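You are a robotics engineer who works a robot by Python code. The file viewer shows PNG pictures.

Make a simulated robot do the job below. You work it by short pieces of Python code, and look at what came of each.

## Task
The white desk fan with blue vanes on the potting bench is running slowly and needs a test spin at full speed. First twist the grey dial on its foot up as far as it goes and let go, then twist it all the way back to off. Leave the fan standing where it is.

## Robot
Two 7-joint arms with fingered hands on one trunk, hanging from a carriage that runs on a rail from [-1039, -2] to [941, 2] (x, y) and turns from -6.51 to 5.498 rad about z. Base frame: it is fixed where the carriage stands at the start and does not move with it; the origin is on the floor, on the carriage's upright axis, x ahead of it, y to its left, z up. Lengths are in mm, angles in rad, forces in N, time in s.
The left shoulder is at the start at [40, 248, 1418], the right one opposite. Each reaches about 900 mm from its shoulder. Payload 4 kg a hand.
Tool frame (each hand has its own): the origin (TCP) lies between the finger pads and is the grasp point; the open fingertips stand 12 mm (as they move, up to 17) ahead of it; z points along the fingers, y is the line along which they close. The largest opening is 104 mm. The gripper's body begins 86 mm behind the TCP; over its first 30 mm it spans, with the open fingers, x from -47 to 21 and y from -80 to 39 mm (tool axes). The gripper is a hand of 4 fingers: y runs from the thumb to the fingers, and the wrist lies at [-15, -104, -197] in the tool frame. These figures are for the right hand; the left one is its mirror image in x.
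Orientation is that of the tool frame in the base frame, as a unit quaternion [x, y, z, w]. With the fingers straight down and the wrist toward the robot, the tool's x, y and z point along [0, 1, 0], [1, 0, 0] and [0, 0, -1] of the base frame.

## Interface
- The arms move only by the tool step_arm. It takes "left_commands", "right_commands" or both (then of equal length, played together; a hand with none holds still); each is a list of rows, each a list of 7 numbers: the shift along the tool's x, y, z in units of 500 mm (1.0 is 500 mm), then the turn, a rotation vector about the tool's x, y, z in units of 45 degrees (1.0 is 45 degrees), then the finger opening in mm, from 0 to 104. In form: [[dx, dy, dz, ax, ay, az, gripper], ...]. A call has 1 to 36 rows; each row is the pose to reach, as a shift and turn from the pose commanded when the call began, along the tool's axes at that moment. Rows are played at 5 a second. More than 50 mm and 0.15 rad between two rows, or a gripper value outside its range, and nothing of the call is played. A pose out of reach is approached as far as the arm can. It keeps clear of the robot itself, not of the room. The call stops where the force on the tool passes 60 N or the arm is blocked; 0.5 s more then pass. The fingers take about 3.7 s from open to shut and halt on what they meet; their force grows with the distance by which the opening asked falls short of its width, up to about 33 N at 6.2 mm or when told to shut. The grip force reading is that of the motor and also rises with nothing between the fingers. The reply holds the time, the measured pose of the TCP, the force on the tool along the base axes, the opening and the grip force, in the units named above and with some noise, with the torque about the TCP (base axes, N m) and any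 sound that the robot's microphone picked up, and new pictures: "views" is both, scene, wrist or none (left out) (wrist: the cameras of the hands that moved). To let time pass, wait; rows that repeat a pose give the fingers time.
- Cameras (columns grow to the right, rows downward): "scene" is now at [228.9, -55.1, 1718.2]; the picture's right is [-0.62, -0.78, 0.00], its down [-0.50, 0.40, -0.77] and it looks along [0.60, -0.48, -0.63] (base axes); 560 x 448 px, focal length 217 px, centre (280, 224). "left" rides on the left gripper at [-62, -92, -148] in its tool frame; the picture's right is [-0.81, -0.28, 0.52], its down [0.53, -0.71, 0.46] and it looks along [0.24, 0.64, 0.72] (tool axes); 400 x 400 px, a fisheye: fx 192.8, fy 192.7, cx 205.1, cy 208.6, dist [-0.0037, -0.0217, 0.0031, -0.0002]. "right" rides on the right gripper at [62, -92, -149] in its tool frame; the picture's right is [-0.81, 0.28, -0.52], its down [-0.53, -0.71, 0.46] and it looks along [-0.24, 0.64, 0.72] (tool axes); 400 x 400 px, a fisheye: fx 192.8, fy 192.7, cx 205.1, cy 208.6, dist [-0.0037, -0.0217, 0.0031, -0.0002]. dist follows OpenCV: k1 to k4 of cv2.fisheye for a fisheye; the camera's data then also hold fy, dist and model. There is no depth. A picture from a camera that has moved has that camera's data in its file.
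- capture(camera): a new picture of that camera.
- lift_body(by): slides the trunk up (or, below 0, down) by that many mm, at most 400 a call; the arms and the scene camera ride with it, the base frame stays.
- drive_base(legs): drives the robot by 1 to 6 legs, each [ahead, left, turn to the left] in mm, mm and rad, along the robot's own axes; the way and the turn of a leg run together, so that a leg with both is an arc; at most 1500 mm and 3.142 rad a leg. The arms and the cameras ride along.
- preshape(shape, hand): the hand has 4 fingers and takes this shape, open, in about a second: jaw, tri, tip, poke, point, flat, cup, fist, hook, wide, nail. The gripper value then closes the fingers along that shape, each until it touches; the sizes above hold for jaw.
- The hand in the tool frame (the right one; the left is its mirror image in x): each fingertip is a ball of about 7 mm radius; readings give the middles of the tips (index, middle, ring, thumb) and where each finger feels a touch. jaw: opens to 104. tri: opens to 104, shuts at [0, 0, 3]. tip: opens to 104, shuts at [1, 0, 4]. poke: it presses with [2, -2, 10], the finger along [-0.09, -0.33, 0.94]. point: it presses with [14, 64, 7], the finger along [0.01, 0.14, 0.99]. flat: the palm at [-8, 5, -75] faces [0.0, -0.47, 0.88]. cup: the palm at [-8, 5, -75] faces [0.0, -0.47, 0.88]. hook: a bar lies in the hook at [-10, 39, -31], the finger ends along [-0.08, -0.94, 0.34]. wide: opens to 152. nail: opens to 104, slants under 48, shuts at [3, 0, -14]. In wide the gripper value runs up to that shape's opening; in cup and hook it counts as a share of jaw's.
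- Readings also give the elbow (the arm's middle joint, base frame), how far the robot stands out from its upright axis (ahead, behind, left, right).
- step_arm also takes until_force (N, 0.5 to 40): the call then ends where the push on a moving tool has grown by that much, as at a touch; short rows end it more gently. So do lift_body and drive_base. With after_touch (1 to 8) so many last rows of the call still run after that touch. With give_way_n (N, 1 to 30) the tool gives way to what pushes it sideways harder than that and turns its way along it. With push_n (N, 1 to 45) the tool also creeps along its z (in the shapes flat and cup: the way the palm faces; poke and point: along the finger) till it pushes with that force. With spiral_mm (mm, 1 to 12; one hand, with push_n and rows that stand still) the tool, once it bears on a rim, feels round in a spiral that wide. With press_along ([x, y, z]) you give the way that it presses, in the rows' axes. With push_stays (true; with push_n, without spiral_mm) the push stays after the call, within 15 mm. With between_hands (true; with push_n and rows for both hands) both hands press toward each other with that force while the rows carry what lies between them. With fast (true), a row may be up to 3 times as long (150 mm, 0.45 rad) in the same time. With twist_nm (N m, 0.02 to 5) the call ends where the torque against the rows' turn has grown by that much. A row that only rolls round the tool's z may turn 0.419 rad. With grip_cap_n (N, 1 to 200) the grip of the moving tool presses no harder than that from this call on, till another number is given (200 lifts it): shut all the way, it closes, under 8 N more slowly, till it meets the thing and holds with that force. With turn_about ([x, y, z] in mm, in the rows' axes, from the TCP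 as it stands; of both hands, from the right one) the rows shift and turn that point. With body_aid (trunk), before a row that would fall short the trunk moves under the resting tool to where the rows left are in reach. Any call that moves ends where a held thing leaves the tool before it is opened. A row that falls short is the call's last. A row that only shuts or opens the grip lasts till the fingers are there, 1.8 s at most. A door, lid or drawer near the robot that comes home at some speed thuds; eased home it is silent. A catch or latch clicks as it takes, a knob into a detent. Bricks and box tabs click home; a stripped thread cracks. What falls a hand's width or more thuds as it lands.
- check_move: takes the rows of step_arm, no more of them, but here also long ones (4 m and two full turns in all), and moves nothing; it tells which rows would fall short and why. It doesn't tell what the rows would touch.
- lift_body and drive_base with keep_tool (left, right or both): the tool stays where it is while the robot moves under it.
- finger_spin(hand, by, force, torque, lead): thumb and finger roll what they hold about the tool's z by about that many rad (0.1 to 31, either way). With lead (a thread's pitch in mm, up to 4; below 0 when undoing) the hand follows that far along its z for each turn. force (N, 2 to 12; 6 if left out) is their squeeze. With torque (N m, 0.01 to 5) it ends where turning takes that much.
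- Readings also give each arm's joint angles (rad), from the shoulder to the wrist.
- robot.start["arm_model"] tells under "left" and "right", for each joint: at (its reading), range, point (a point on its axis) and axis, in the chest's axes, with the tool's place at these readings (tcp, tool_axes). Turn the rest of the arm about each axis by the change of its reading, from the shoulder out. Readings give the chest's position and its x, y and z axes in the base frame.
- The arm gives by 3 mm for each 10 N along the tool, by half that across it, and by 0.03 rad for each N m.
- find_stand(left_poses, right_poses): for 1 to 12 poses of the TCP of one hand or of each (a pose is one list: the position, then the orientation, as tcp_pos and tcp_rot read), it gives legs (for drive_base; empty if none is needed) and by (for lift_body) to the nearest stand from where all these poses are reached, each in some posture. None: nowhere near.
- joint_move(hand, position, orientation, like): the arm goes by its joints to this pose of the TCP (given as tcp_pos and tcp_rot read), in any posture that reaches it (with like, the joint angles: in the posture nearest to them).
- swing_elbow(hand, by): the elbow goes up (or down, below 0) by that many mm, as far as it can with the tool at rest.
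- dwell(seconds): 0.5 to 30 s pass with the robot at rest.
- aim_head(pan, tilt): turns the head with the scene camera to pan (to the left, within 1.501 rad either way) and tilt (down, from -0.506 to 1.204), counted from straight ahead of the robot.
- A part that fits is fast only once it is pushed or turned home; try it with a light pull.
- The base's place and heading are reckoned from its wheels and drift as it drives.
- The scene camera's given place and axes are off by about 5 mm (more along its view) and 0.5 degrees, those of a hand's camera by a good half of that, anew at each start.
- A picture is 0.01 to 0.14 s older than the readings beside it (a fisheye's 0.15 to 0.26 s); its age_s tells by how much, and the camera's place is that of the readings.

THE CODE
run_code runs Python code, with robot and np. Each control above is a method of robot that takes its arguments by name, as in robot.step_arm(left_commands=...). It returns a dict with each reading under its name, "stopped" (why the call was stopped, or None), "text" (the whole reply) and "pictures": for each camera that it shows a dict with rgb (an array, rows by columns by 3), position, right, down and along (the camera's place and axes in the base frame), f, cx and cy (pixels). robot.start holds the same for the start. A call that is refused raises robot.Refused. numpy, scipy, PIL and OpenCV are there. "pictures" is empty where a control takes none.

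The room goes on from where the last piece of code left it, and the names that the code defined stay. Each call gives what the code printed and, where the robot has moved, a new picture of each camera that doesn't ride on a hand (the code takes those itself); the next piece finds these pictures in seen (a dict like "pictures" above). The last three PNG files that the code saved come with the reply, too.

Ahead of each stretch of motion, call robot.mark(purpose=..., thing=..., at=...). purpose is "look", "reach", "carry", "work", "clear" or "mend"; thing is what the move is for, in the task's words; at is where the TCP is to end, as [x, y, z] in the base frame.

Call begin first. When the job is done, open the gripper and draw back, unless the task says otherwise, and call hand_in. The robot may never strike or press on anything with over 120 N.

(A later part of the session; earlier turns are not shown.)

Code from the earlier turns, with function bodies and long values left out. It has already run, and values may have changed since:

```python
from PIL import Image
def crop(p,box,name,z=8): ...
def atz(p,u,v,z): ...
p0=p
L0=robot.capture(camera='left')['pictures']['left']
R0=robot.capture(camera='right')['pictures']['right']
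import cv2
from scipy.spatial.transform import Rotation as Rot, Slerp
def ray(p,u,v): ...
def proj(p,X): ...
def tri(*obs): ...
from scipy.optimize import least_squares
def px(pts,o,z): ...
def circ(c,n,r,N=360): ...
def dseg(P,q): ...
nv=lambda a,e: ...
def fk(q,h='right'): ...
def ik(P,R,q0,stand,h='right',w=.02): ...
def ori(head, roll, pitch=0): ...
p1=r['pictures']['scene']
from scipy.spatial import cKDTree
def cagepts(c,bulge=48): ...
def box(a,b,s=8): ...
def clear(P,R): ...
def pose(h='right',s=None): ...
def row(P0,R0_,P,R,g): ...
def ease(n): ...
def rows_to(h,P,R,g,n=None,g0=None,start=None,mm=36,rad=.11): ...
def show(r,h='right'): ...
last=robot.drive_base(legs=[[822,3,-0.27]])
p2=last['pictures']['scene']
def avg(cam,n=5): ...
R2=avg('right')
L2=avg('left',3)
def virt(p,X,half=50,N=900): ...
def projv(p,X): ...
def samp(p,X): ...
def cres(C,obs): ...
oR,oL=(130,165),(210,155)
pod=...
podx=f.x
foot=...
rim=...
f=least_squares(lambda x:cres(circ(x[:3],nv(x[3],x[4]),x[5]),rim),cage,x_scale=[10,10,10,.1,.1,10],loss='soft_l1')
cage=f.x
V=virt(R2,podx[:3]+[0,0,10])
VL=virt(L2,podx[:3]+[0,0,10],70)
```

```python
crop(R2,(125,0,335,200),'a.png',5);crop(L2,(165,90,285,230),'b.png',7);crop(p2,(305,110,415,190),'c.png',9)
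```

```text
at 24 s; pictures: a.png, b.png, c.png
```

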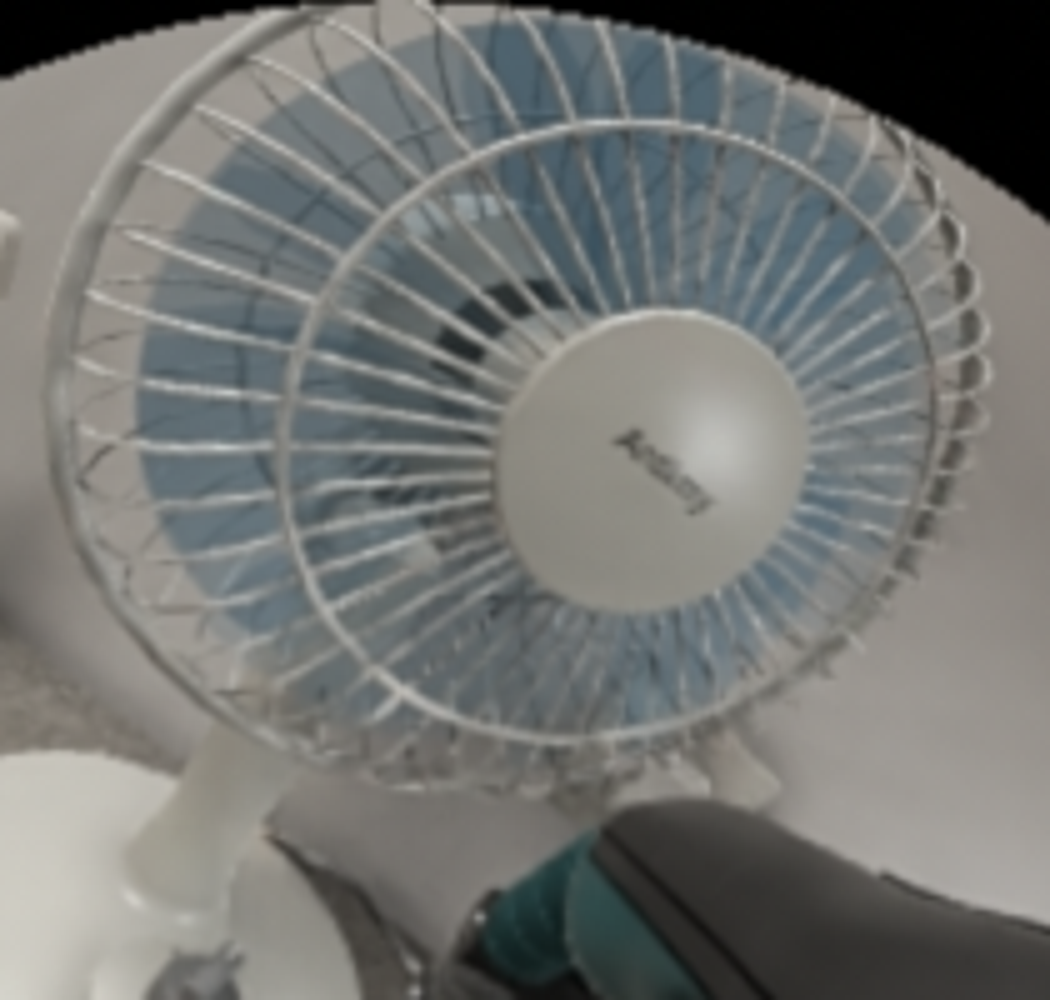

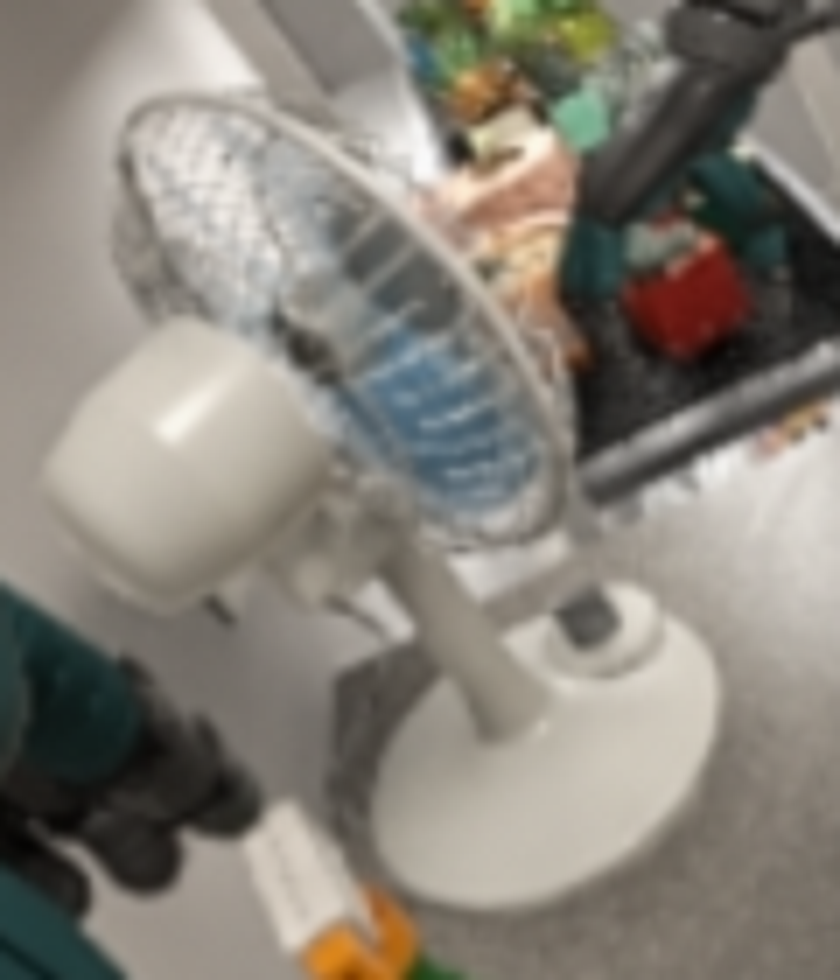

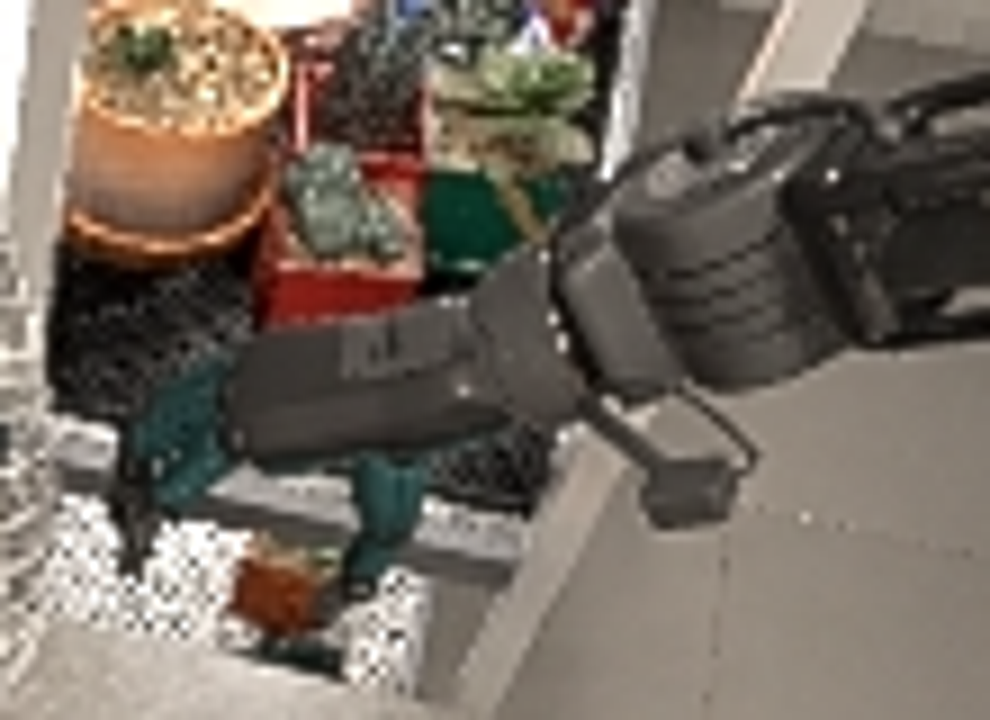

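```python
cams=dict(R2=R2,L2=L2,p2=p2,p1=p1,R0=R0,L0=L0)
A_=lambda pts:px(pts,(125,0),5); B_=lambda pts:px(pts,(165,90),7); C_=lambda pts:px(pts,(235,100),8); E_=lambda pts:px(pts,(120,20),7)
OBS={'rim':[('R2',A_([(280,22),(185,92),(110,185),(68,300),(58,420),(80,540),(135,640),(210,708),(290,750),(830,660),(905,560),(960,420),(968,320),(945,215)])),
  ('L2',B_([(122,150),(150,107),(220,100),(300,135),(400,210),(480,295),(540,390),(565,470),(550,525)])),
  ('p2',C_([(350,80),(380,55),(435,120),(490,240),(530,400),(548,550),(545,690),(515,742)])),
  ('p1',E_([(250,93),(225,130),(213,200),(225,300),(255,420),(300,520),(350,600)])),
  ('R0',px([(640,120),(540,155),(450,220),(385,310),(372,400),(400,470),(450,497)],(240,70),9))],
 'ring':[('R2',A_([(283,430),(310,320),(400,210),(500,148),(630,123),(760,147),(870,225),(925,330),(932,440),(895,560),(810,660),(700,720),(570,741),(450,720),(350,650),(297,550)])),('p1',E_([(340,230),(340,310),(365,430),(400,500)]))],
 'badge':[('R2',A_([(495,460),(540,365),(660,311),(770,345),(809,440),(775,545),(640,613),(535,572)]))],
 'foot':[('R2',foot[0][1]),('L2',foot[1][1]),('p2',foot[2][1]),('p1',E_([(301,780),(325,725),(520,668),(590,740),(555,810),(430,857),(335,835)]))],
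 'pod':[('R2',pod[0][1])],
 'knobc':[('R2',[tuple(proj(R2,np.add(*[a*b for a,b in zip(ray(V,446,413),(1,300))])))]),('L2',[tuple(proj(L2,np.add(*[a*b for a,b in zip(ray(VL,362,410),(1,300))])))]),('p1',E_([(519,710)])),('L0',px([(642,476)],(240,0),9)),('R0',px([(325,620)],(240,70),9))]}
names=list(cams)
def adj(p,e):
    Rm=Rot.from_rotvec(e[:3]).as_matrix();q=dict(p)
    for k in('right','down','along'):q[k]=Rm@p[k]
    q['position']=p['position']+e[3:6];return q
def model(x):
    X,Y,zf,rf,yaw,dp,zp,rp,dc,zc,rc,dr,rr,db,rb,yh,el=x[:17]
    n=np.array(nv(yaw,0));nh=np.array(nv(yaw+yh,el));O=np.array([X,Y,0]);cc=O+nh*dc+[0,0,zc]
    return dict(foot=circ(O+[0,0,zf],[0,0,1],rf,120),pod=circ(O+n*dp+[0,0,zp],[0,0,1],rp,120),rim=circ(cc,nh,rc,120),ring=circ(cc+nh*dr,nh,rr,120),badge=circ(cc+nh*db,nh,rb,120),knobc=O+n*dp+[0,0,zp+15],cc=cc)
def camsadj(x): return {k:adj(cams[k],x[20+6*i:26+6*i]+(np.r_[0,0,0,x[17:20]] if k in('p1','R0','L0') else 0)) for i,k in enumerate(names)}
def res(x):
    M=model(x);cs=camsadj(x);out=[]
    for k,ob in OBS.items():
        if k=='knobc':
            for c,pts in ob: out+=list(2*(projv(cs[c],M[k])-pts[0]))
        else: out+=list(np.array(cres(M[k],[(cs[c],pts) for c,pts in ob]))*(1 if k=='foot' else 2))
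    for i,k in enumerate(names):
        s=1 if k[0]=='p' else .65; out+=list(x[20+6*i:23+6*i]/(.008*s))+list(x[23+6*i:26+6*i]/(4*s))
    return np.r_[out,x[17:20]/[8,3,1],x[15:17]/.05]
x0=np.r_[1155,-598,915,108,-2.55,68,942,34,60,1182,136,28,95,35,45,0,0,0,0,0,np.zeros(6*len(names))]
xs=np.r_[5,5,5,5,.02,5,5,2,5,5,2,2,2,2,2,.02,.02,5,3,1,np.tile([.005]*3+[3]*3,len(names))]
F=least_squares(res,x0,x_scale=xs,loss='soft_l1',max_nfev=60);print(F.x[:20],F.cost);print(F.x[20:].reshape(-1,6))
M=model(F.x);print(M['knobc'],M['cc'])
```

```text
[1150.722 -595.98   921.124  105.969   -2.532   63.798  944.234   34.948   38.495 1174.475  131.557   38.256   83.927   42.621   39.807    0.002
    0.02     1.79    -1.296    0.092] 28.999700074108507
[[-0.003  0.    -0.004  3.484 -1.386 -0.557]
 [ 0.001  0.003 -0.004 -4.477  1.924  0.683]
 [ 0.006 -0.001  0.003 -0.047  1.434 -1.932]
 [ 0.005  0.002  0.007  0.8    1.078 -1.515]
 [-0.002 -0.    -0.004 -0.07  -0.795  0.251]
 [-0.003 -0.003 -0.002 -0.077 -0.587  1.042]]
[1098.409 -632.497  959.234] [1119.202 -618.066 1175.227]
at 24 s; pictures: none, as the robot has not moved
```

```python
robot.mark(purpose='reach',thing='grey dial on the fan',at=[1098,-632,956])
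last=robot.preshape(shape='tip',hand='right');show(last)
R3=robot.capture(camera='right')['pictures']['right'];L3=robot.capture(camera='left')['pictures']['left'];p3=robot.capture(camera='scene')['pictures']['scene']
P,R=pose()
def gam(a,g=.6): return (255*(a/255.)**g).astype(np.uint8)
crop(dict(rgb=gam(R3['rgb'])),(120,130,320,330),'a.png',5)
VS=virt(p3,P+R@[0,0,-60],110);Image.fromarray(gam(VS['rgb'])).save('b.png')
VL=virt(L3,P+R@[0,0,-60],110);Image.fromarray(gam(VL['rgb'])).save('c.png')
```

```text
stopped: None
clock: 24.7
right_tcp_pos: [974.2, -691.6, 1049.1]
right_tcp_rot: [0.665, 0.741, 0.065, 0.058]
right_ft_force: [-0.3, 0.2, -0.6]
right_wrist_torque: [0.04, 0.03, -0.01]
right_gripper_width: 98.3
right_gripper_force: 0.0
right_shape: tip
right_fingertips: [[0.1, 58.5, 2.4], [-8.8, -4.6, -45.7], [-24.7, -7.5, -50.1], [0.1, -59.0, 2.1]]
right_joint angles: [0.904, 1.88, -1.677, 1.609, -0.051, 0.545, 1.319]
right_elbow: [645.4, -540.5, 1459.0]
trunk travel left (down, up): [-620.0, 143.0]
robot x, y, heading: [814.7, -0.0, -0.276]
stands out: [405.0, 94.0, 389.0, 737.0]
chest position: [817.1, 0.9, 1419.2]
chest axes: [[0.9625, -0.2714, 0.0], [0.2714, 0.9625, 0.0], [0.0, 0.0, 1.0]]
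head pan, tilt: [-1.0, 1.08]
at 25 s; pictures: scene, a.png, b.png, c.png
```

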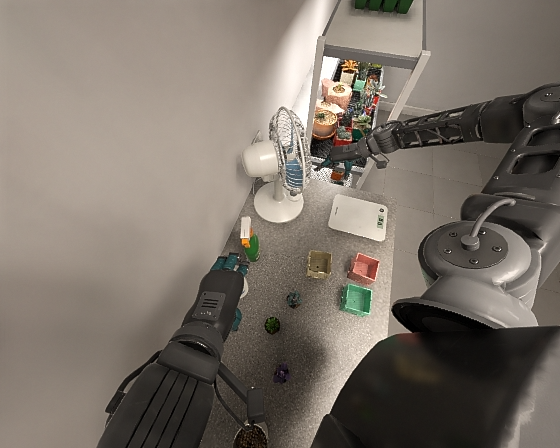

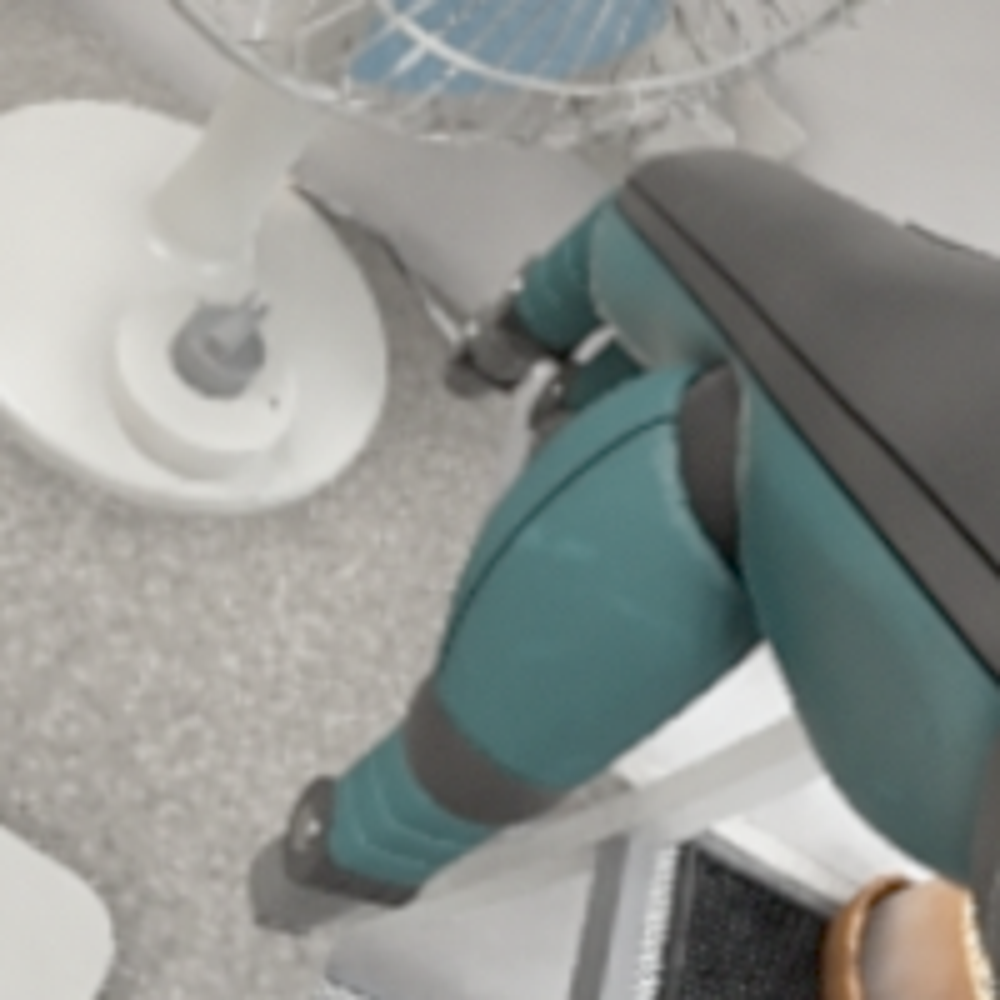

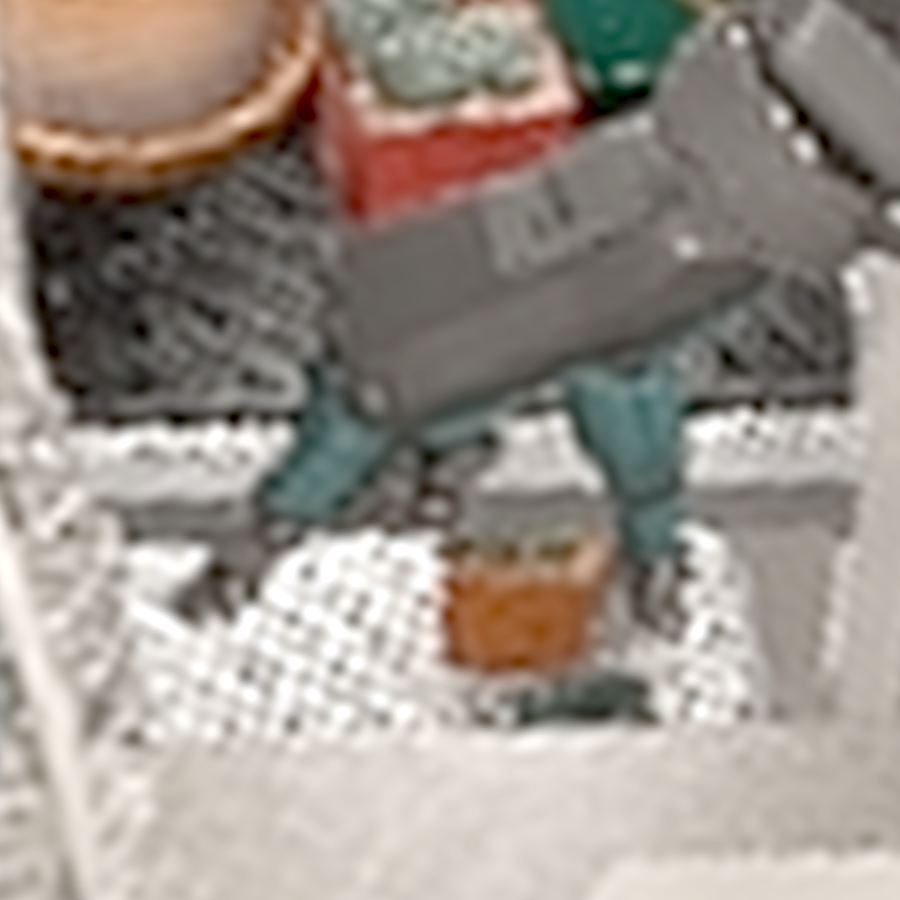

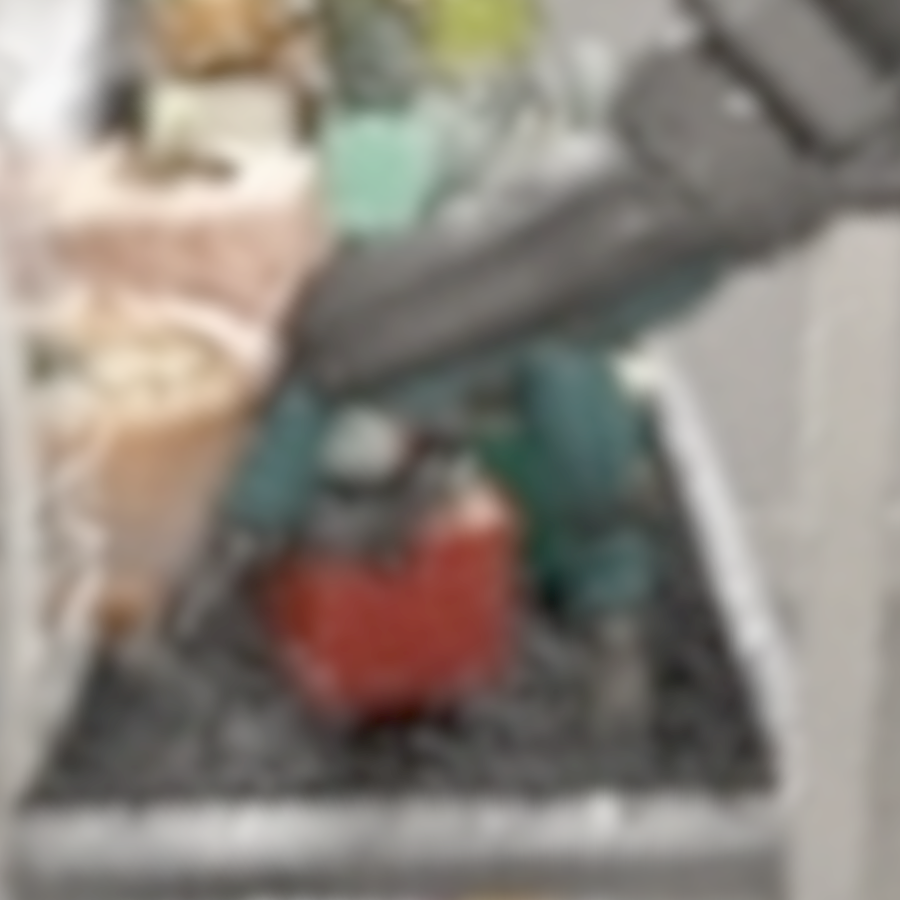

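```python
fx=F.x;FO=np.array([fx[0],fx[1],0]);nf=np.array(nv(fx[4],0));K=M['knobc'].copy();ZP=fx[6];CC=M['cc']
def env():
    E={}
    prof=[(136,0),(134,12),(129,22),(120,30),(105,36),(84,40),(40,45),(1,48)];prof=[(40,-52),(90,-50),(120,-38),(132,-18)]+prof
    prof=np.array(prof,float);t=np.linspace(0,len(prof)-1,70);pr=np.c_[np.interp(t,range(len(prof)),prof[:,0]),np.interp(t,range(len(prof)),prof[:,1])]
    E['cage']=np.vstack([circ(CC+nf*d,nf,r_,200) for r_,d in pr])
    E['neck']=np.vstack([circ(FO-nf*(3+(z-945)*.04)+[0,0,z],[0,0,1],18,40) for z in np.arange(940,1120,3)])
    pc=np.r_[K[:2],ZP]
    E['foot']=np.vstack([circ(pc,[0,0,1],r_,90) for r_ in np.arange(15,35.1,2)]+[circ(pc-[0,0,d],[0,0,1],35,90) for d in range(0,18,3)]+[circ(FO+[0,0,ZP-3-22*(r_/106)**1.6],[0,0,1],r_,200) for r_ in np.arange(20,107,3)])
    return {k:cKDTree(v) for k,v in E.items()}
E=env()
def chain(*a,n=5):
    a=np.array(a,float);return np.vstack([np.linspace(a[i],a[i+1],n) for i in range(len(a)-1)])
def hand(op=30):
    d=(op-30)/2
    return dict(index=chain([10,26,-72,11],[6,37+d*.45,-35,9],[3,32+d*.75,-13,8]),thumb=chain([5,-30,-85,14],[3,-38-d*.4,-45,11],[0,-33-d*.75,-18,9]),
     curl=np.vstack([chain([-10,29,-70,11],[-10,28,-24,10],[-9,2,-26,8]),chain([-28,26,-72,11],[-27,25,-29,10],[-25,0,-31,8])]),
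     palm=np.vstack([chain([x,27,-77,13],[x,-45,-114,14],n=9) for x in np.linspace(-35,10,6)]),
     wrist=chain([-15,-58,-136,28],[-15,-104,-197,52]),cam=np.array([[66,-100,-158,22.]]))
def clear(P,R,op=30,full=False):
    o={}
    for k,v in hand(op).items():
        W=v[:,:3]@R.T+P
        for e,T in E.items(): o[k+'/'+e]=(T.query(W)[0]-v[:,3]).min()
    s=sorted(o.items(),key=lambda kv:kv[1]);return [(k,int(round(v))) for k,v in s[:3]]
G=np.r_[K[:2],ZP+11]
def gp(R,G=G): return G-R@[0,0,3.5]
for sgn,hds in ((1,range(-130,41,15)),(-1,range(-30,141,15))):
    for hd in hds:
        best=max(((clear(gp(ori(hd,sgn*ro)),ori(hd,sgn*ro)),ro) for ro in range(30,81,5)),key=lambda a:a[0][0][1])
        Rr_=ori(hd,sgn*50);print(sgn,hd,'best',best[1],best[0][:2],' @50',clear(gp(Rr_),Rr_),(gp(Rr_)+Rr_@[-15,-104,-197]).round())
```

```text
1 -130 best 60 [('curl/foot', 1), ('cam/cage', 9)]  @50 [('cam/cage', -9), ('curl/foot', 7), ('palm/cage', 15)] [1040. -448. 1073.]
1 -115 best 60 [('curl/foot', 1), ('cam/cage', 8)]  @50 [('cam/cage', -16), ('curl/foot', 7), ('thumb/foot', 16)] [ 994. -469. 1073.]
1 -100 best 55 [('cam/cage', 2), ('curl/foot', 4)]  @50 [('cam/cage', -12), ('curl/foot', 7), ('thumb/foot', 16)] [ 956. -502. 1073.]
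1 -85 best 50 [('cam/cage', 5), ('curl/foot', 7)]  @50 [('cam/cage', 5), ('curl/foot', 7), ('thumb/foot', 16)] [ 927. -543. 1073.]
1 -70 best 45 [('curl/foot', 10), ('cam/cage', 13)]  @50 [('curl/foot', 7), ('index/foot', 16), ('thumb/foot', 16)] [ 909. -591. 1073.]
1 -55 best 40 [('curl/foot', 12), ('index/foot', 18)]  @50 [('curl/foot', 7), ('thumb/foot', 16), ('index/foot', 16)] [ 905. -641. 1073.]
1 -40 best 30 [('cam/cage', 15), ('curl/foot', 18)]  @50 [('curl/foot', 7), ('thumb/foot', 16), ('index/foot', 16)] [ 914. -691. 1073.]
1 -25 best 30 [('palm/cage', 15), ('curl/foot', 18)]  @50 [('curl/foot', 7), ('thumb/foot', 16), ('index/foot', 16)] [ 935. -736. 1073.]
1 -10 best 35 [('curl/foot', 15), ('palm/cage', 15)]  @50 [('curl/foot', 7), ('thumb/foot', 16), ('index/foot', 16)] [ 968. -775. 1073.]
1 5 best 40 [('curl/foot', 12), ('palm/cage', 16)]  @50 [('curl/foot', 7), ('thumb/foot', 16), ('index/foot', 16)] [1009. -804. 1073.]
1 20 best 40 [('palm/cage', 11), ('curl/foot', 12)]  @50 [('curl/foot', 7), ('thumb/foot', 16), ('index/foot', 16)] [1057. -821. 1073.]
1 35 best 45 [('curl/foot', 10), ('index/neck', 11)]  @50 [('curl/foot', 7), ('index/neck', 11), ('thumb/foot', 16)] [1107. -826. 1073.]
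-1 -30 best 60 [('palm/neck', -11), ('index/neck', -9)]  @50 [('palm/cage', -12), ('palm/neck', -12), ('curl/neck', -7)] [1080. -456. 1096.]
-1 -15 best 75 [('curl/neck', -9), ('index/neck', -8)]  @50 [('palm/neck', -12), ('palm/cage', -11), ('curl/neck', -9)] [1035. -467. 1096.]
-1 0 best 60 [('index/neck', -7), ('curl/neck', -1)]  @50 [('palm/cage', -11), ('index/neck', -7), ('curl/neck', -1)] [ 994. -489. 1096.]
-1 15 best 65 [('index/neck', 3), ('index/foot', 7)]  @50 [('palm/cage', -7), ('index/neck', 2), ('curl/neck', 8)] [ 961. -520. 1096.]
-1 30 best 60 [('palm/cage', 8), ('index/foot', 9)]  @50 [('palm/cage', -4), ('curl/cage', 8), ('index/neck', 10)] [ 936. -560. 1096.]
-1 45 best 60 [('index/foot', 9), ('palm/cage', 12)]  @50 [('palm/cage', -1), ('curl/cage', 10), ('index/foot', 11)] [ 923. -604. 1096.]
-1 60 best 55 [('palm/cage', 9), ('index/foot', 10)]  @50 [('palm/cage', 3), ('index/foot', 11), ('curl/cage', 13)] [ 922. -651. 1096.]
-1 75 best 55 [('index/foot', 10), ('thumb/foot', 14)]  @50 [('palm/cage', 9), ('index/foot', 11), ('thumb/foot', 16)] [ 932. -696. 1096.]
-1 90 best 50 [('index/foot', 11), ('palm/cage', 15)]  @50 [('index/foot', 11), ('palm/cage', 15), ('thumb/foot', 16)] [ 954. -736. 1096.]
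-1 105 best 45 [('index/foot', 13), ('palm/cage', 15)]  @50 [('index/foot', 11), ('thumb/foot', 16), ('palm/cage', 22)] [ 986. -770. 1096.]
-1 120 best 40 [('palm/cage', 13), ('index/foot', 14)]  @50 [('index/foot', 11), ('thumb/foot', 16), ('curl/foot', 26)] [1026. -795. 1096.]
-1 135 best 40 [('index/foot', 14), ('palm/cage', 15)]  @50 [('index/foot', 11), ('thumb/foot', 16), ('curl/foot', 26)] [1070. -808. 1096.]
at 25 s; pictures: none, as the robot has not moved
```

```python
G=np.r_[K[:2],ZP+13]
for pit in (0,4,8):
  for hd in (-110,-100,-90,-75,-50,-25,-3,15,25):
    print(pit,hd,[(ro,clear(gp(ori(hd,ro,pit),G),ori(hd,ro,pit))[0]) for ro in (35,42,50,56)])
Rg=ori(-3,42,7);Ppre=gp(Rg,G)+[-28,-52,16]
Pa,Ra=pose();rv=Rot.from_matrix(Ra.T@Rg).as_rotvec()
for s in np.linspace(0,1,7):
    Pp=Pa+(Ppre-Pa)*s;Rp=Ra@Rot.from_rotvec(rv*s).as_matrix();print(round(s,2),Pp.round(),clear(Pp,Rp,100-50*s))
rows=[row(Pa,Ra,Ppre,Rg,48),row(Pa,Ra,gp(Rg,G),Rg,48)]+[row(Pa,Ra,gp(ori(hd,42,7),G),ori(hd,42,7),30) for hd in (-20,-40,-60,-80,-95,-110,-70,-30,0,15,25)]
print(robot.check_move(right_commands=rows)['text'])
```

```text
0 -110 [(35, ('wrist/cage', -12)), (42, ('cam/cage', -13)), (50, ('cam/cage', -16)), (56, ('cam/cage', -3))]
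0 -100 [(35, ('cam/cage', -2)), (42, ('cam/cage', -12)), (50, ('cam/cage', -13)), (56, ('cam/cage', 4))]
0 -90 [(35, ('cam/cage', -1)), (42, ('cam/cage', -18)), (50, ('cam/cage', -3)), (56, ('curl/foot', 5))]
0 -75 [(35, ('cam/cage', -18)), (42, ('cam/cage', -4)), (50, ('curl/foot', 8)), (56, ('curl/foot', 5))]
0 -50 [(35, ('cam/cage', 14)), (42, ('curl/foot', 13)), (50, ('curl/foot', 8)), (56, ('curl/foot', 5))]
0 -25 [(35, ('curl/foot', 17)), (42, ('curl/foot', 13)), (50, ('curl/foot', 8)), (56, ('curl/foot', 5))]
0 -3 [(35, ('palm/cage', 11)), (42, ('curl/foot', 13)), (50, ('curl/foot', 8)), (56, ('curl/foot', 5))]
0 15 [(35, ('palm/cage', 5)), (42, ('curl/foot', 13)), (50, ('curl/foot', 8)), (56, ('curl/foot', 5))]
0 25 [(35, ('palm/cage', 2)), (42, ('palm/cage', 10)), (50, ('curl/foot', 8)), (56, ('curl/foot', 5))]
4 -110 [(35, ('cam/cage', -19)), (42, ('cam/cage', -18)), (50, ('cam/cage', -6)), (56, ('curl/foot', 5))]
4 -100 [(35, ('cam/cage', -16)), (42, ('cam/cage', -20)), (50, ('cam/cage', -4)), (56, ('curl/foot', 5))]
4 -90 [(35, ('cam/cage', -14)), (42, ('cam/cage', -17)), (50, ('cam/cage', 4)), (56, ('curl/foot', 5))]
4 -75 [(35, ('cam/cage', -19)), (42, ('cam/cage', 0)), (50, ('curl/foot', 9)), (56, ('curl/foot', 5))]
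4 -50 [(35, ('curl/foot', 18)), (42, ('curl/foot', 14)), (50, ('curl/foot', 9)), (56, ('curl/foot', 5))]
4 -25 [(35, ('curl/foot', 18)), (42, ('curl/foot', 14)), (50, ('curl/foot', 9)), (56, ('curl/foot', 5))]
4 -3 [(35, ('palm/cage', 11)), (42, ('curl/foot', 14)), (50, ('curl/foot', 9)), (56, ('curl/foot', 5))]
4 15 [(35, ('palm/cage', 5)), (42, ('palm/cage', 13)), (50, ('curl/foot', 9)), (56, ('curl/foot', 5))]
4 25 [(35, ('palm/cage', 3)), (42, ('palm/cage', 10)), (50, ('curl/foot', 9)), (56, ('curl/foot', 5))]
8 -110 [(35, ('cam/cage', -8)), (42, ('cam/cage', -6)), (50, ('cam/cage', 5)), (56, ('curl/foot', 6))]
8 -100 [(35, ('cam/cage', -15)), (42, ('cam/cage', -8)), (50, ('cam/cage', 5)), (56, ('curl/foot', 6))]
8 -90 [(35, ('cam/cage', -17)), (42, ('cam/cage', -7)), (50, ('curl/foot', 9)), (56, ('curl/foot', 6))]
8 -75 [(35, ('cam/cage', -10)), (42, ('cam/cage', 7)), (50, ('curl/foot', 9)), (56, ('curl/foot', 6))]
8 -50 [(35, ('thumb/foot', 17)), (42, ('curl/foot', 15)), (50, ('curl/foot', 9)), (56, ('curl/foot', 6))]
8 -25 [(35, ('thumb/foot', 17)), (42, ('curl/foot', 15)), (50, ('curl/foot', 9)), (56, ('curl/foot', 6))]
8 -3 [(35, ('palm/cage', 11)), (42, ('curl/foot', 15)), (50, ('curl/foot', 9)), (56, ('curl/foot', 6))]
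8 15 [(35, ('palm/cage', 5)), (42, ('palm/cage', 13)), (50, ('curl/foot', 9)), (56, ('curl/foot', 6))]
8 25 [(35, ('palm/cage', 2)), (42, ('palm/cage', 10)), (50, ('curl/foot', 9)), (56, ('curl/foot', 6))]
0.0 [ 974. -692. 1049.] [('index/cage', 66), ('palm/cage', 87), ('curl/cage', 96)]
0.17 [ 990. -691. 1037.] [('index/cage', 59), ('palm/cage', 79), ('curl/cage', 87)]
0.33 [1006. -690. 1025.] [('index/cage', 53), ('palm/cage', 72), ('curl/cage', 79)]
0.5 [1022. -689. 1012.] [('index/cage', 49), ('palm/cage', 66), ('curl/cage', 72)]
0.67 [1038. -688. 1000.] [('index/cage', 46), ('palm/cage', 60), ('curl/cage', 68)]
0.83 [1054. -688.  988.] [('index/cage', 48), ('palm/cage', 56), ('index/foot', 59)]
1.0 [1070. -687.  976.] [('index/foot', 48), ('index/cage', 54), ('curl/foot', 54)]
right hand would fall short: row 12, 13 (row 12: the arm is stretched; short by 0.0 mm and 0.087 rad; the last pose is in reach with the trunk moved by -100.0 mm; with body_aid the robot looks for a place from which the rows are in reach)
right fingertips at the last pose, as now bent (base frame): [[1150.0, -610.0, 966.0], [1108.0, -673.0, 988.0], [1113.0, -690.0, 983.0], [1044.0, -660.0, 952.0]]
at 27 s; pictures: scene
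```

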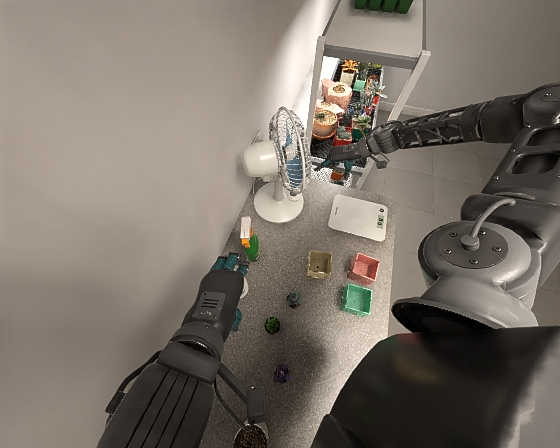

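```python
crop(p0,(0,235,130,335),'a.png',7);crop(L0,(70,110,180,200),'b.png',8);crop(R0,(90,0,190,80),'c.png',9)
for ro in (45,50):
    Rg=ori(-3,ro,9)
    print(ro,robot.check_move(right_commands=[row(Pa,Ra,gp(Rg,G)+[-25,-45,16],Rg,48),row(Pa,Ra,gp(Rg,G),Rg,48)])['text'].split('\n')[0])
```

```text
45 every row is in reach
50 right hand would fall short: row 1, 2 (row 1: the arm is stretched; short by 11.0 mm and 0.087 rad; another posture of the arm reaches the last pose; with body_aid the robot looks for a place from which the rows are in reach)
at 30 s; pictures: scene, a.png, b.png, c.png
```

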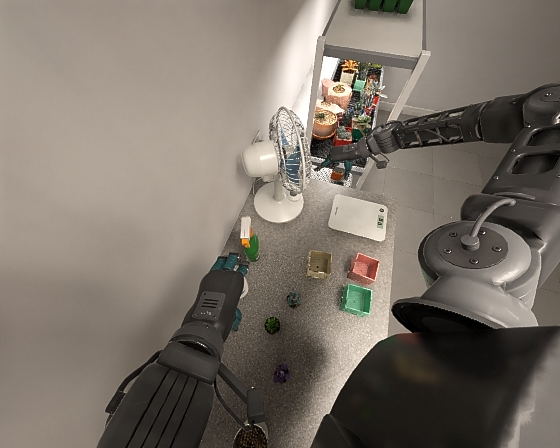

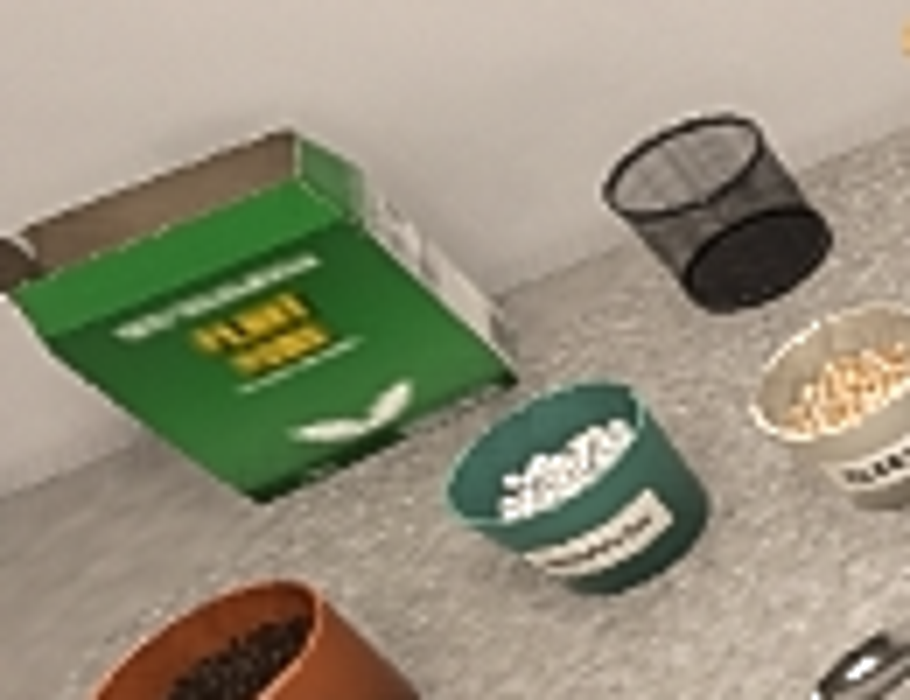

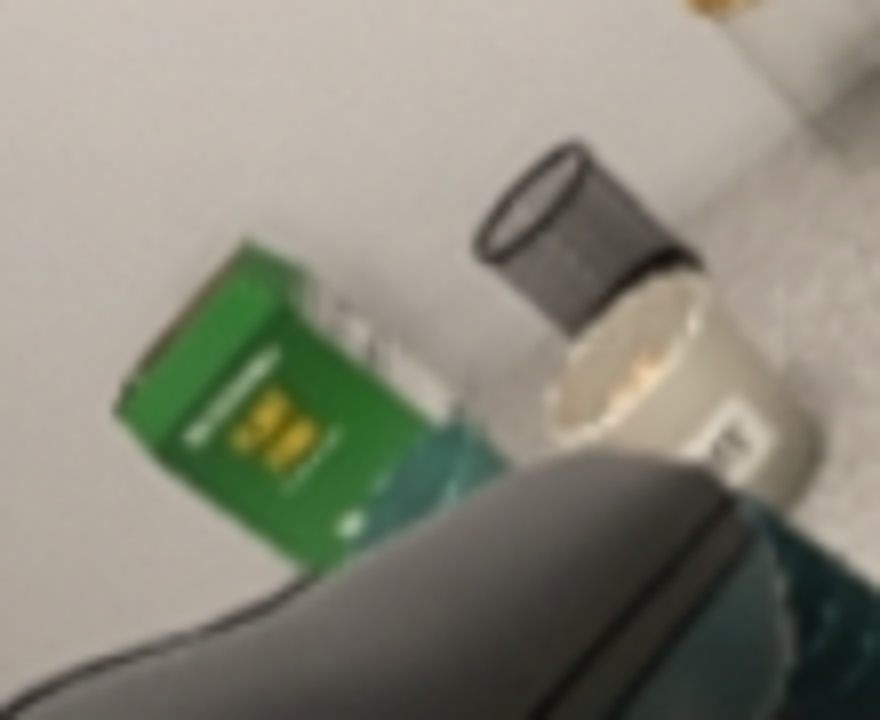

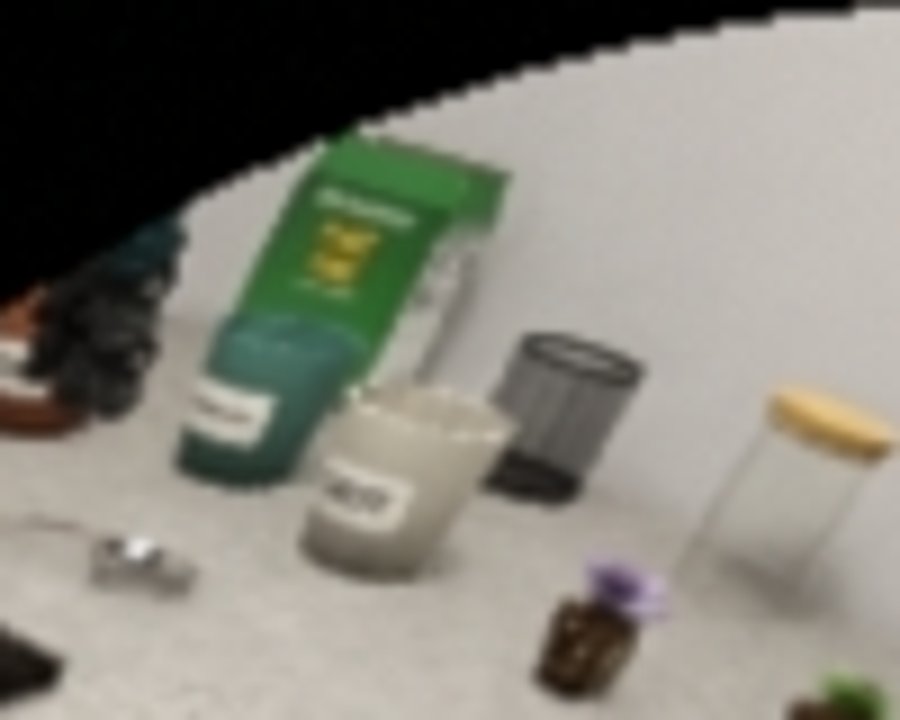

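```python
a=lambda u,v:(p0,*px([(u,v)],(0,235),7)[0]);b=lambda u,v:(L0,*px([(u,v)],(70,110),8)[0]);c=lambda u,v:(R0,*px([(u,v)],(90,0),9)[0])
el=np.array([1141,229,1181.])
for X in (tri(a(300,178),b(245,262),c(467,180)),tri(a(293,130),b(248,238),c(508,175)),tri(a(685,165),b(532,200),c(583,360))):
    print(X,np.linalg.norm(X[0]-el),np.linalg.norm(X[0]-el+[0,0,60]))
print(atz(*a(517,380),912))
```

```text
(array([1197.88 ,  304.832, 1099.036]), [8.4, 2.8, 10.9]) 125.31546830513636 97.30532243918609
(array([1239.624,  308.769, 1102.416]), [9.8, 2.9, 7.8]) 149.21566144716226 128.19985622398406
(array([1206.824,  173.753, 1009.431]), [9.2, 2.3, 7.0]) 191.8880835070242 140.82874170168515
[1208.984  299.197  912.   ]
at 30 s; pictures: none, as the robot has not moved
```

```python
G=np.r_[K[:2],ZP+14];Rg=ori(-3,42,9);Ppre=gp(Rg,G)+[-16,-45,16]
print(clear(Ppre,Rg,48))
robot.mark(purpose='reach',thing='grey dial on the fan',at=[float(v) for v in Ppre])
last=robot.step_arm(right_commands=rows_to('right',Ppre,Rg,48,n=10,g0=98));show(last)
R4=avg('right');L4=avg('left',3);p4=robot.capture(camera='scene')['pictures']['scene']
crop(R4,(0,0,400,400),'a.png',2)
V4=virt(R4,G,50);Image.fromarray(V4['rgb']).save('b.png')
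VL4=virt(L4,G+[-30,0,40],130);Image.fromarray(VL4['rgb']).save('c.png')
```

```text
[('index/cage', 44), ('palm/cage', 46), ('index/foot', 48)]
stopped: None
clock: 32.1
right_tcp_pos: [1081.8, -680.0, 977.9]
right_tcp_rot: [0.655, 0.661, 0.31, -0.193]
right_ft_force: [0.1, 0.4, 0.3]
right_wrist_torque: [0.03, 0.05, 0.03]
right_gripper_width: 45.6
right_gripper_force: 0.0
right_shape: tip
right_fingertips: [[0.6, 29.6, 4.5], [-9.1, -4.7, -47.7], [-24.4, -7.8, -54.3], [-0.2, -29.5, 3.6]]
right_joint angles: [0.787, 1.073, -1.628, 0.442, 0.099, 1.374, 1.822]
right_elbow: [836.8, -541.4, 1289.5]
right joints allow a turn about the tool's z of: [0.873, 0.0]
trunk travel left (down, up): [-620.0, 143.0]
robot x, y, heading: [814.7, -0.0, -0.276]
stands out: [492.0, 94.0, 389.0, 807.0]
chest position: [817.1, 0.8, 1419.2]
chest axes: [[0.9624, -0.2715, 0.0001], [0.2715, 0.9624, -0.0001], [0.0, 0.0001, 1.0]]
head pan, tilt: [-1.0, 1.08]
at 34 s; pictures: scene, a.png, b.png, c.png
```

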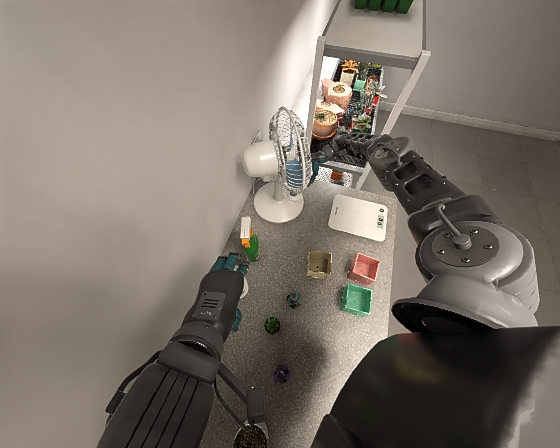

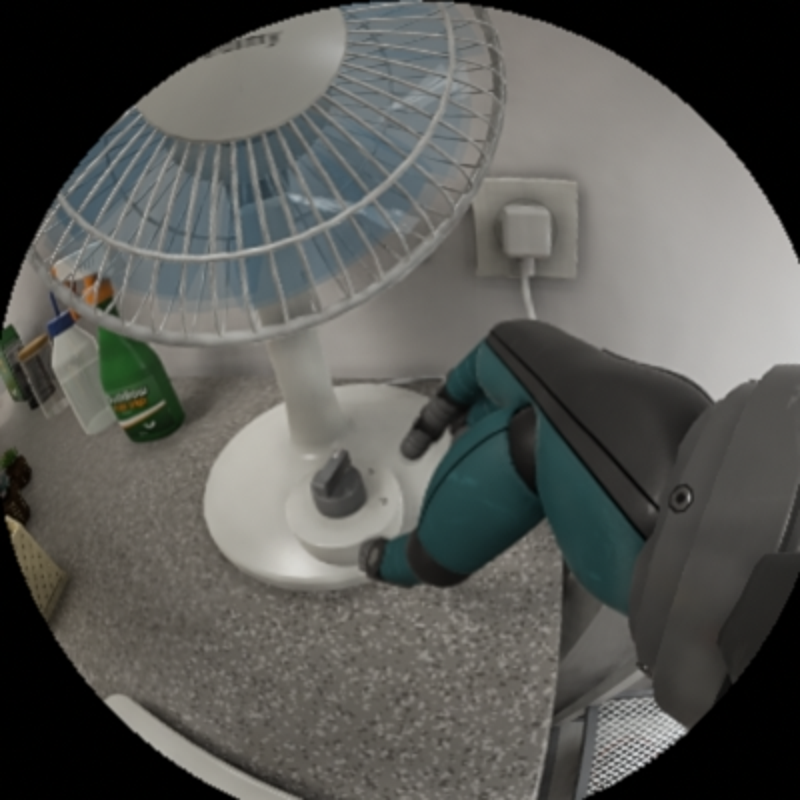

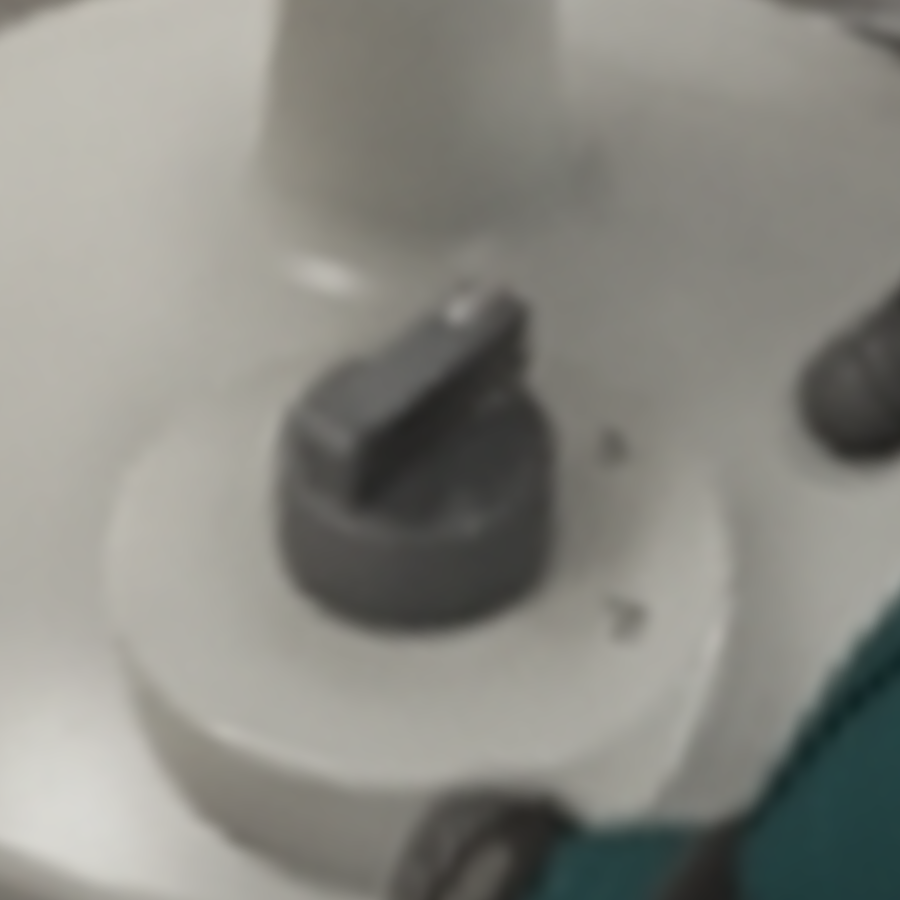

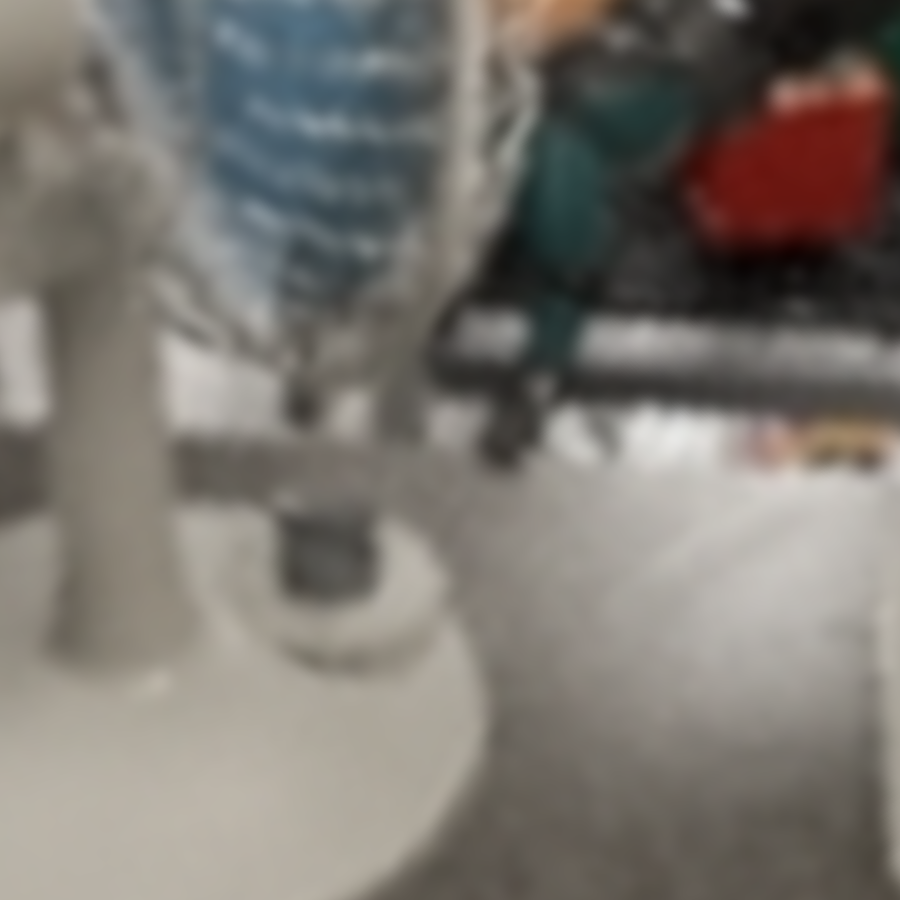

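```python
def knob(x):
    cx,cy,zp,rk,hb,hr,w,ang,rp=x[:9];c=np.array([cx,cy,zp]);u=np.array(nv(ang,0));v=np.array([-u[1],u[0],0]);z=np.array([0,0,1.]);l=x[9]
    top=c+z*(hb+hr)
    return dict(pod=circ(c,z,rp,180),bot=circ(c,z,rk,90),top=circ(c+z*hb,z,rk,90),
      ridge=np.array([top+u*l+v*w/2,top+u*l-v*w/2,top-u*l-v*w/2,top-u*l+v*w/2,top+u*l+v*w/2]))
KO={'pod':[(V4,[(135,460),(104,560),(135,660),(220,737),(330,780),(420,786),(725,620),(732,540),(710,470)]),(V,[(152,570),(200,660),(300,722),(440,745),(580,720),(700,645),(745,550),(715,440)])],
'bot':[(V4,[(285,565),(330,612),(410,634),(490,619),(540,578)]),(V,[(318,530),(370,585),(445,606),(520,584),(572,535)])],
'top':[(V4,[(300,400),(345,360),(550,430),(545,485),(480,526),(410,534),(345,520),(283,470)]),(V,[(316,410),(370,340),(540,355),(580,420),(530,492),(445,508),(350,480)])],
'ridge':[(V4,[(370,362),(420,320),(490,288),(470,345),(400,402),(325,432)]),(V,[(418,270),(408,350),(497,285),(487,400),(440,434),(460,243)])]}
def rk(x): 
    m=knob(x);return np.concatenate([cres(m[k],o) for k,o in KO.items()])/9
FK=least_squares(rk,[1096,-630,946,15,15,11,10,-.03,35,15],x_scale=[1]*7+[.05,1,1]);kx=FK.x;print(kx,np.degrees(kx[7]),FK.fun.round(1))
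def over(Vv,curves,name,pts=()):
    im=Vv['rgb'].copy()
    for C in curves: cv2.polylines(im,[projv(Vv,C).round().astype(np.int32)],False,(255,0,0),1)
    for X,r_ in pts:
        q=projv(Vv,X);cv2.circle(im,tuple(int(v) for v in q.round()),int(r_*Vv['f']/np.linalg.norm(X-Vv['position'])),(0,255,0),1)
    Image.fromarray(im).save(name)
P,R=pose();tips=np.array(last['right_fingertips'])@R.T+P
V4b=virt(R4,G+[0,-15,0],65);over(V4b,knob(kx).values(),'a.png',[(tips[0],7),(tips[3],7)])
def topview(p,c,half=40,N=800):
    u,v=np.meshgrid(np.linspace(-half,half,N),np.linspace(-half,half,N));rt=np.array([-nf[1],nf[0],0])
    return samp(p,np.array(c)+u[...,None]*rt+v[...,None]*nf)
t=np.hstack([topview(R4,kx[:3]),topview(R2,kx[:3])]).astype(float);Image.fromarray(np.clip((t-60)*1.8,0,255).astype(np.uint8)).save('b.png')
for Vv,m in [(V4,(612,445)),(V4,(626,618)),(V,(670,495)),(V,(312,372))]:
    d=atz(Vv,*m,kx[2])-kx[:3];print(np.hypot(*d[:2]),np.degrees(np.arctan2(d[1],d[0])))
```

```text
[1096.342 -629.39   944.41    15.129   15.295   11.773    8.069   -0.025   35.791   15.277] -1.4476810775652627 [0.6 0.3 0.1 0.1 0.3 0.1 0.9 0.5 0.7 1.  0.1 0.4 0.2 0.3 0.6 1.1 1.4 0.6 0.1 0.1 0.1 0.3 0.  0.3 0.1 0.6 0.2 0.3 0.5 0.2 0.6 0.  0.4 0.5 0.1 0.4 0.3
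 0.4 0.2 0.5 0.2 0.1 0.4 0.4 0.5 0.6 1.  0.5 0.  0.  0.9 1.1 0.8 0.4]
28.079395454640935 -21.521481024435488
26.52700854961059 -83.63857933861446
26.135848829364658 -80.96398669422373
29.589418791846857 36.78583299049533
at 34 s; pictures: a.png, b.png
```

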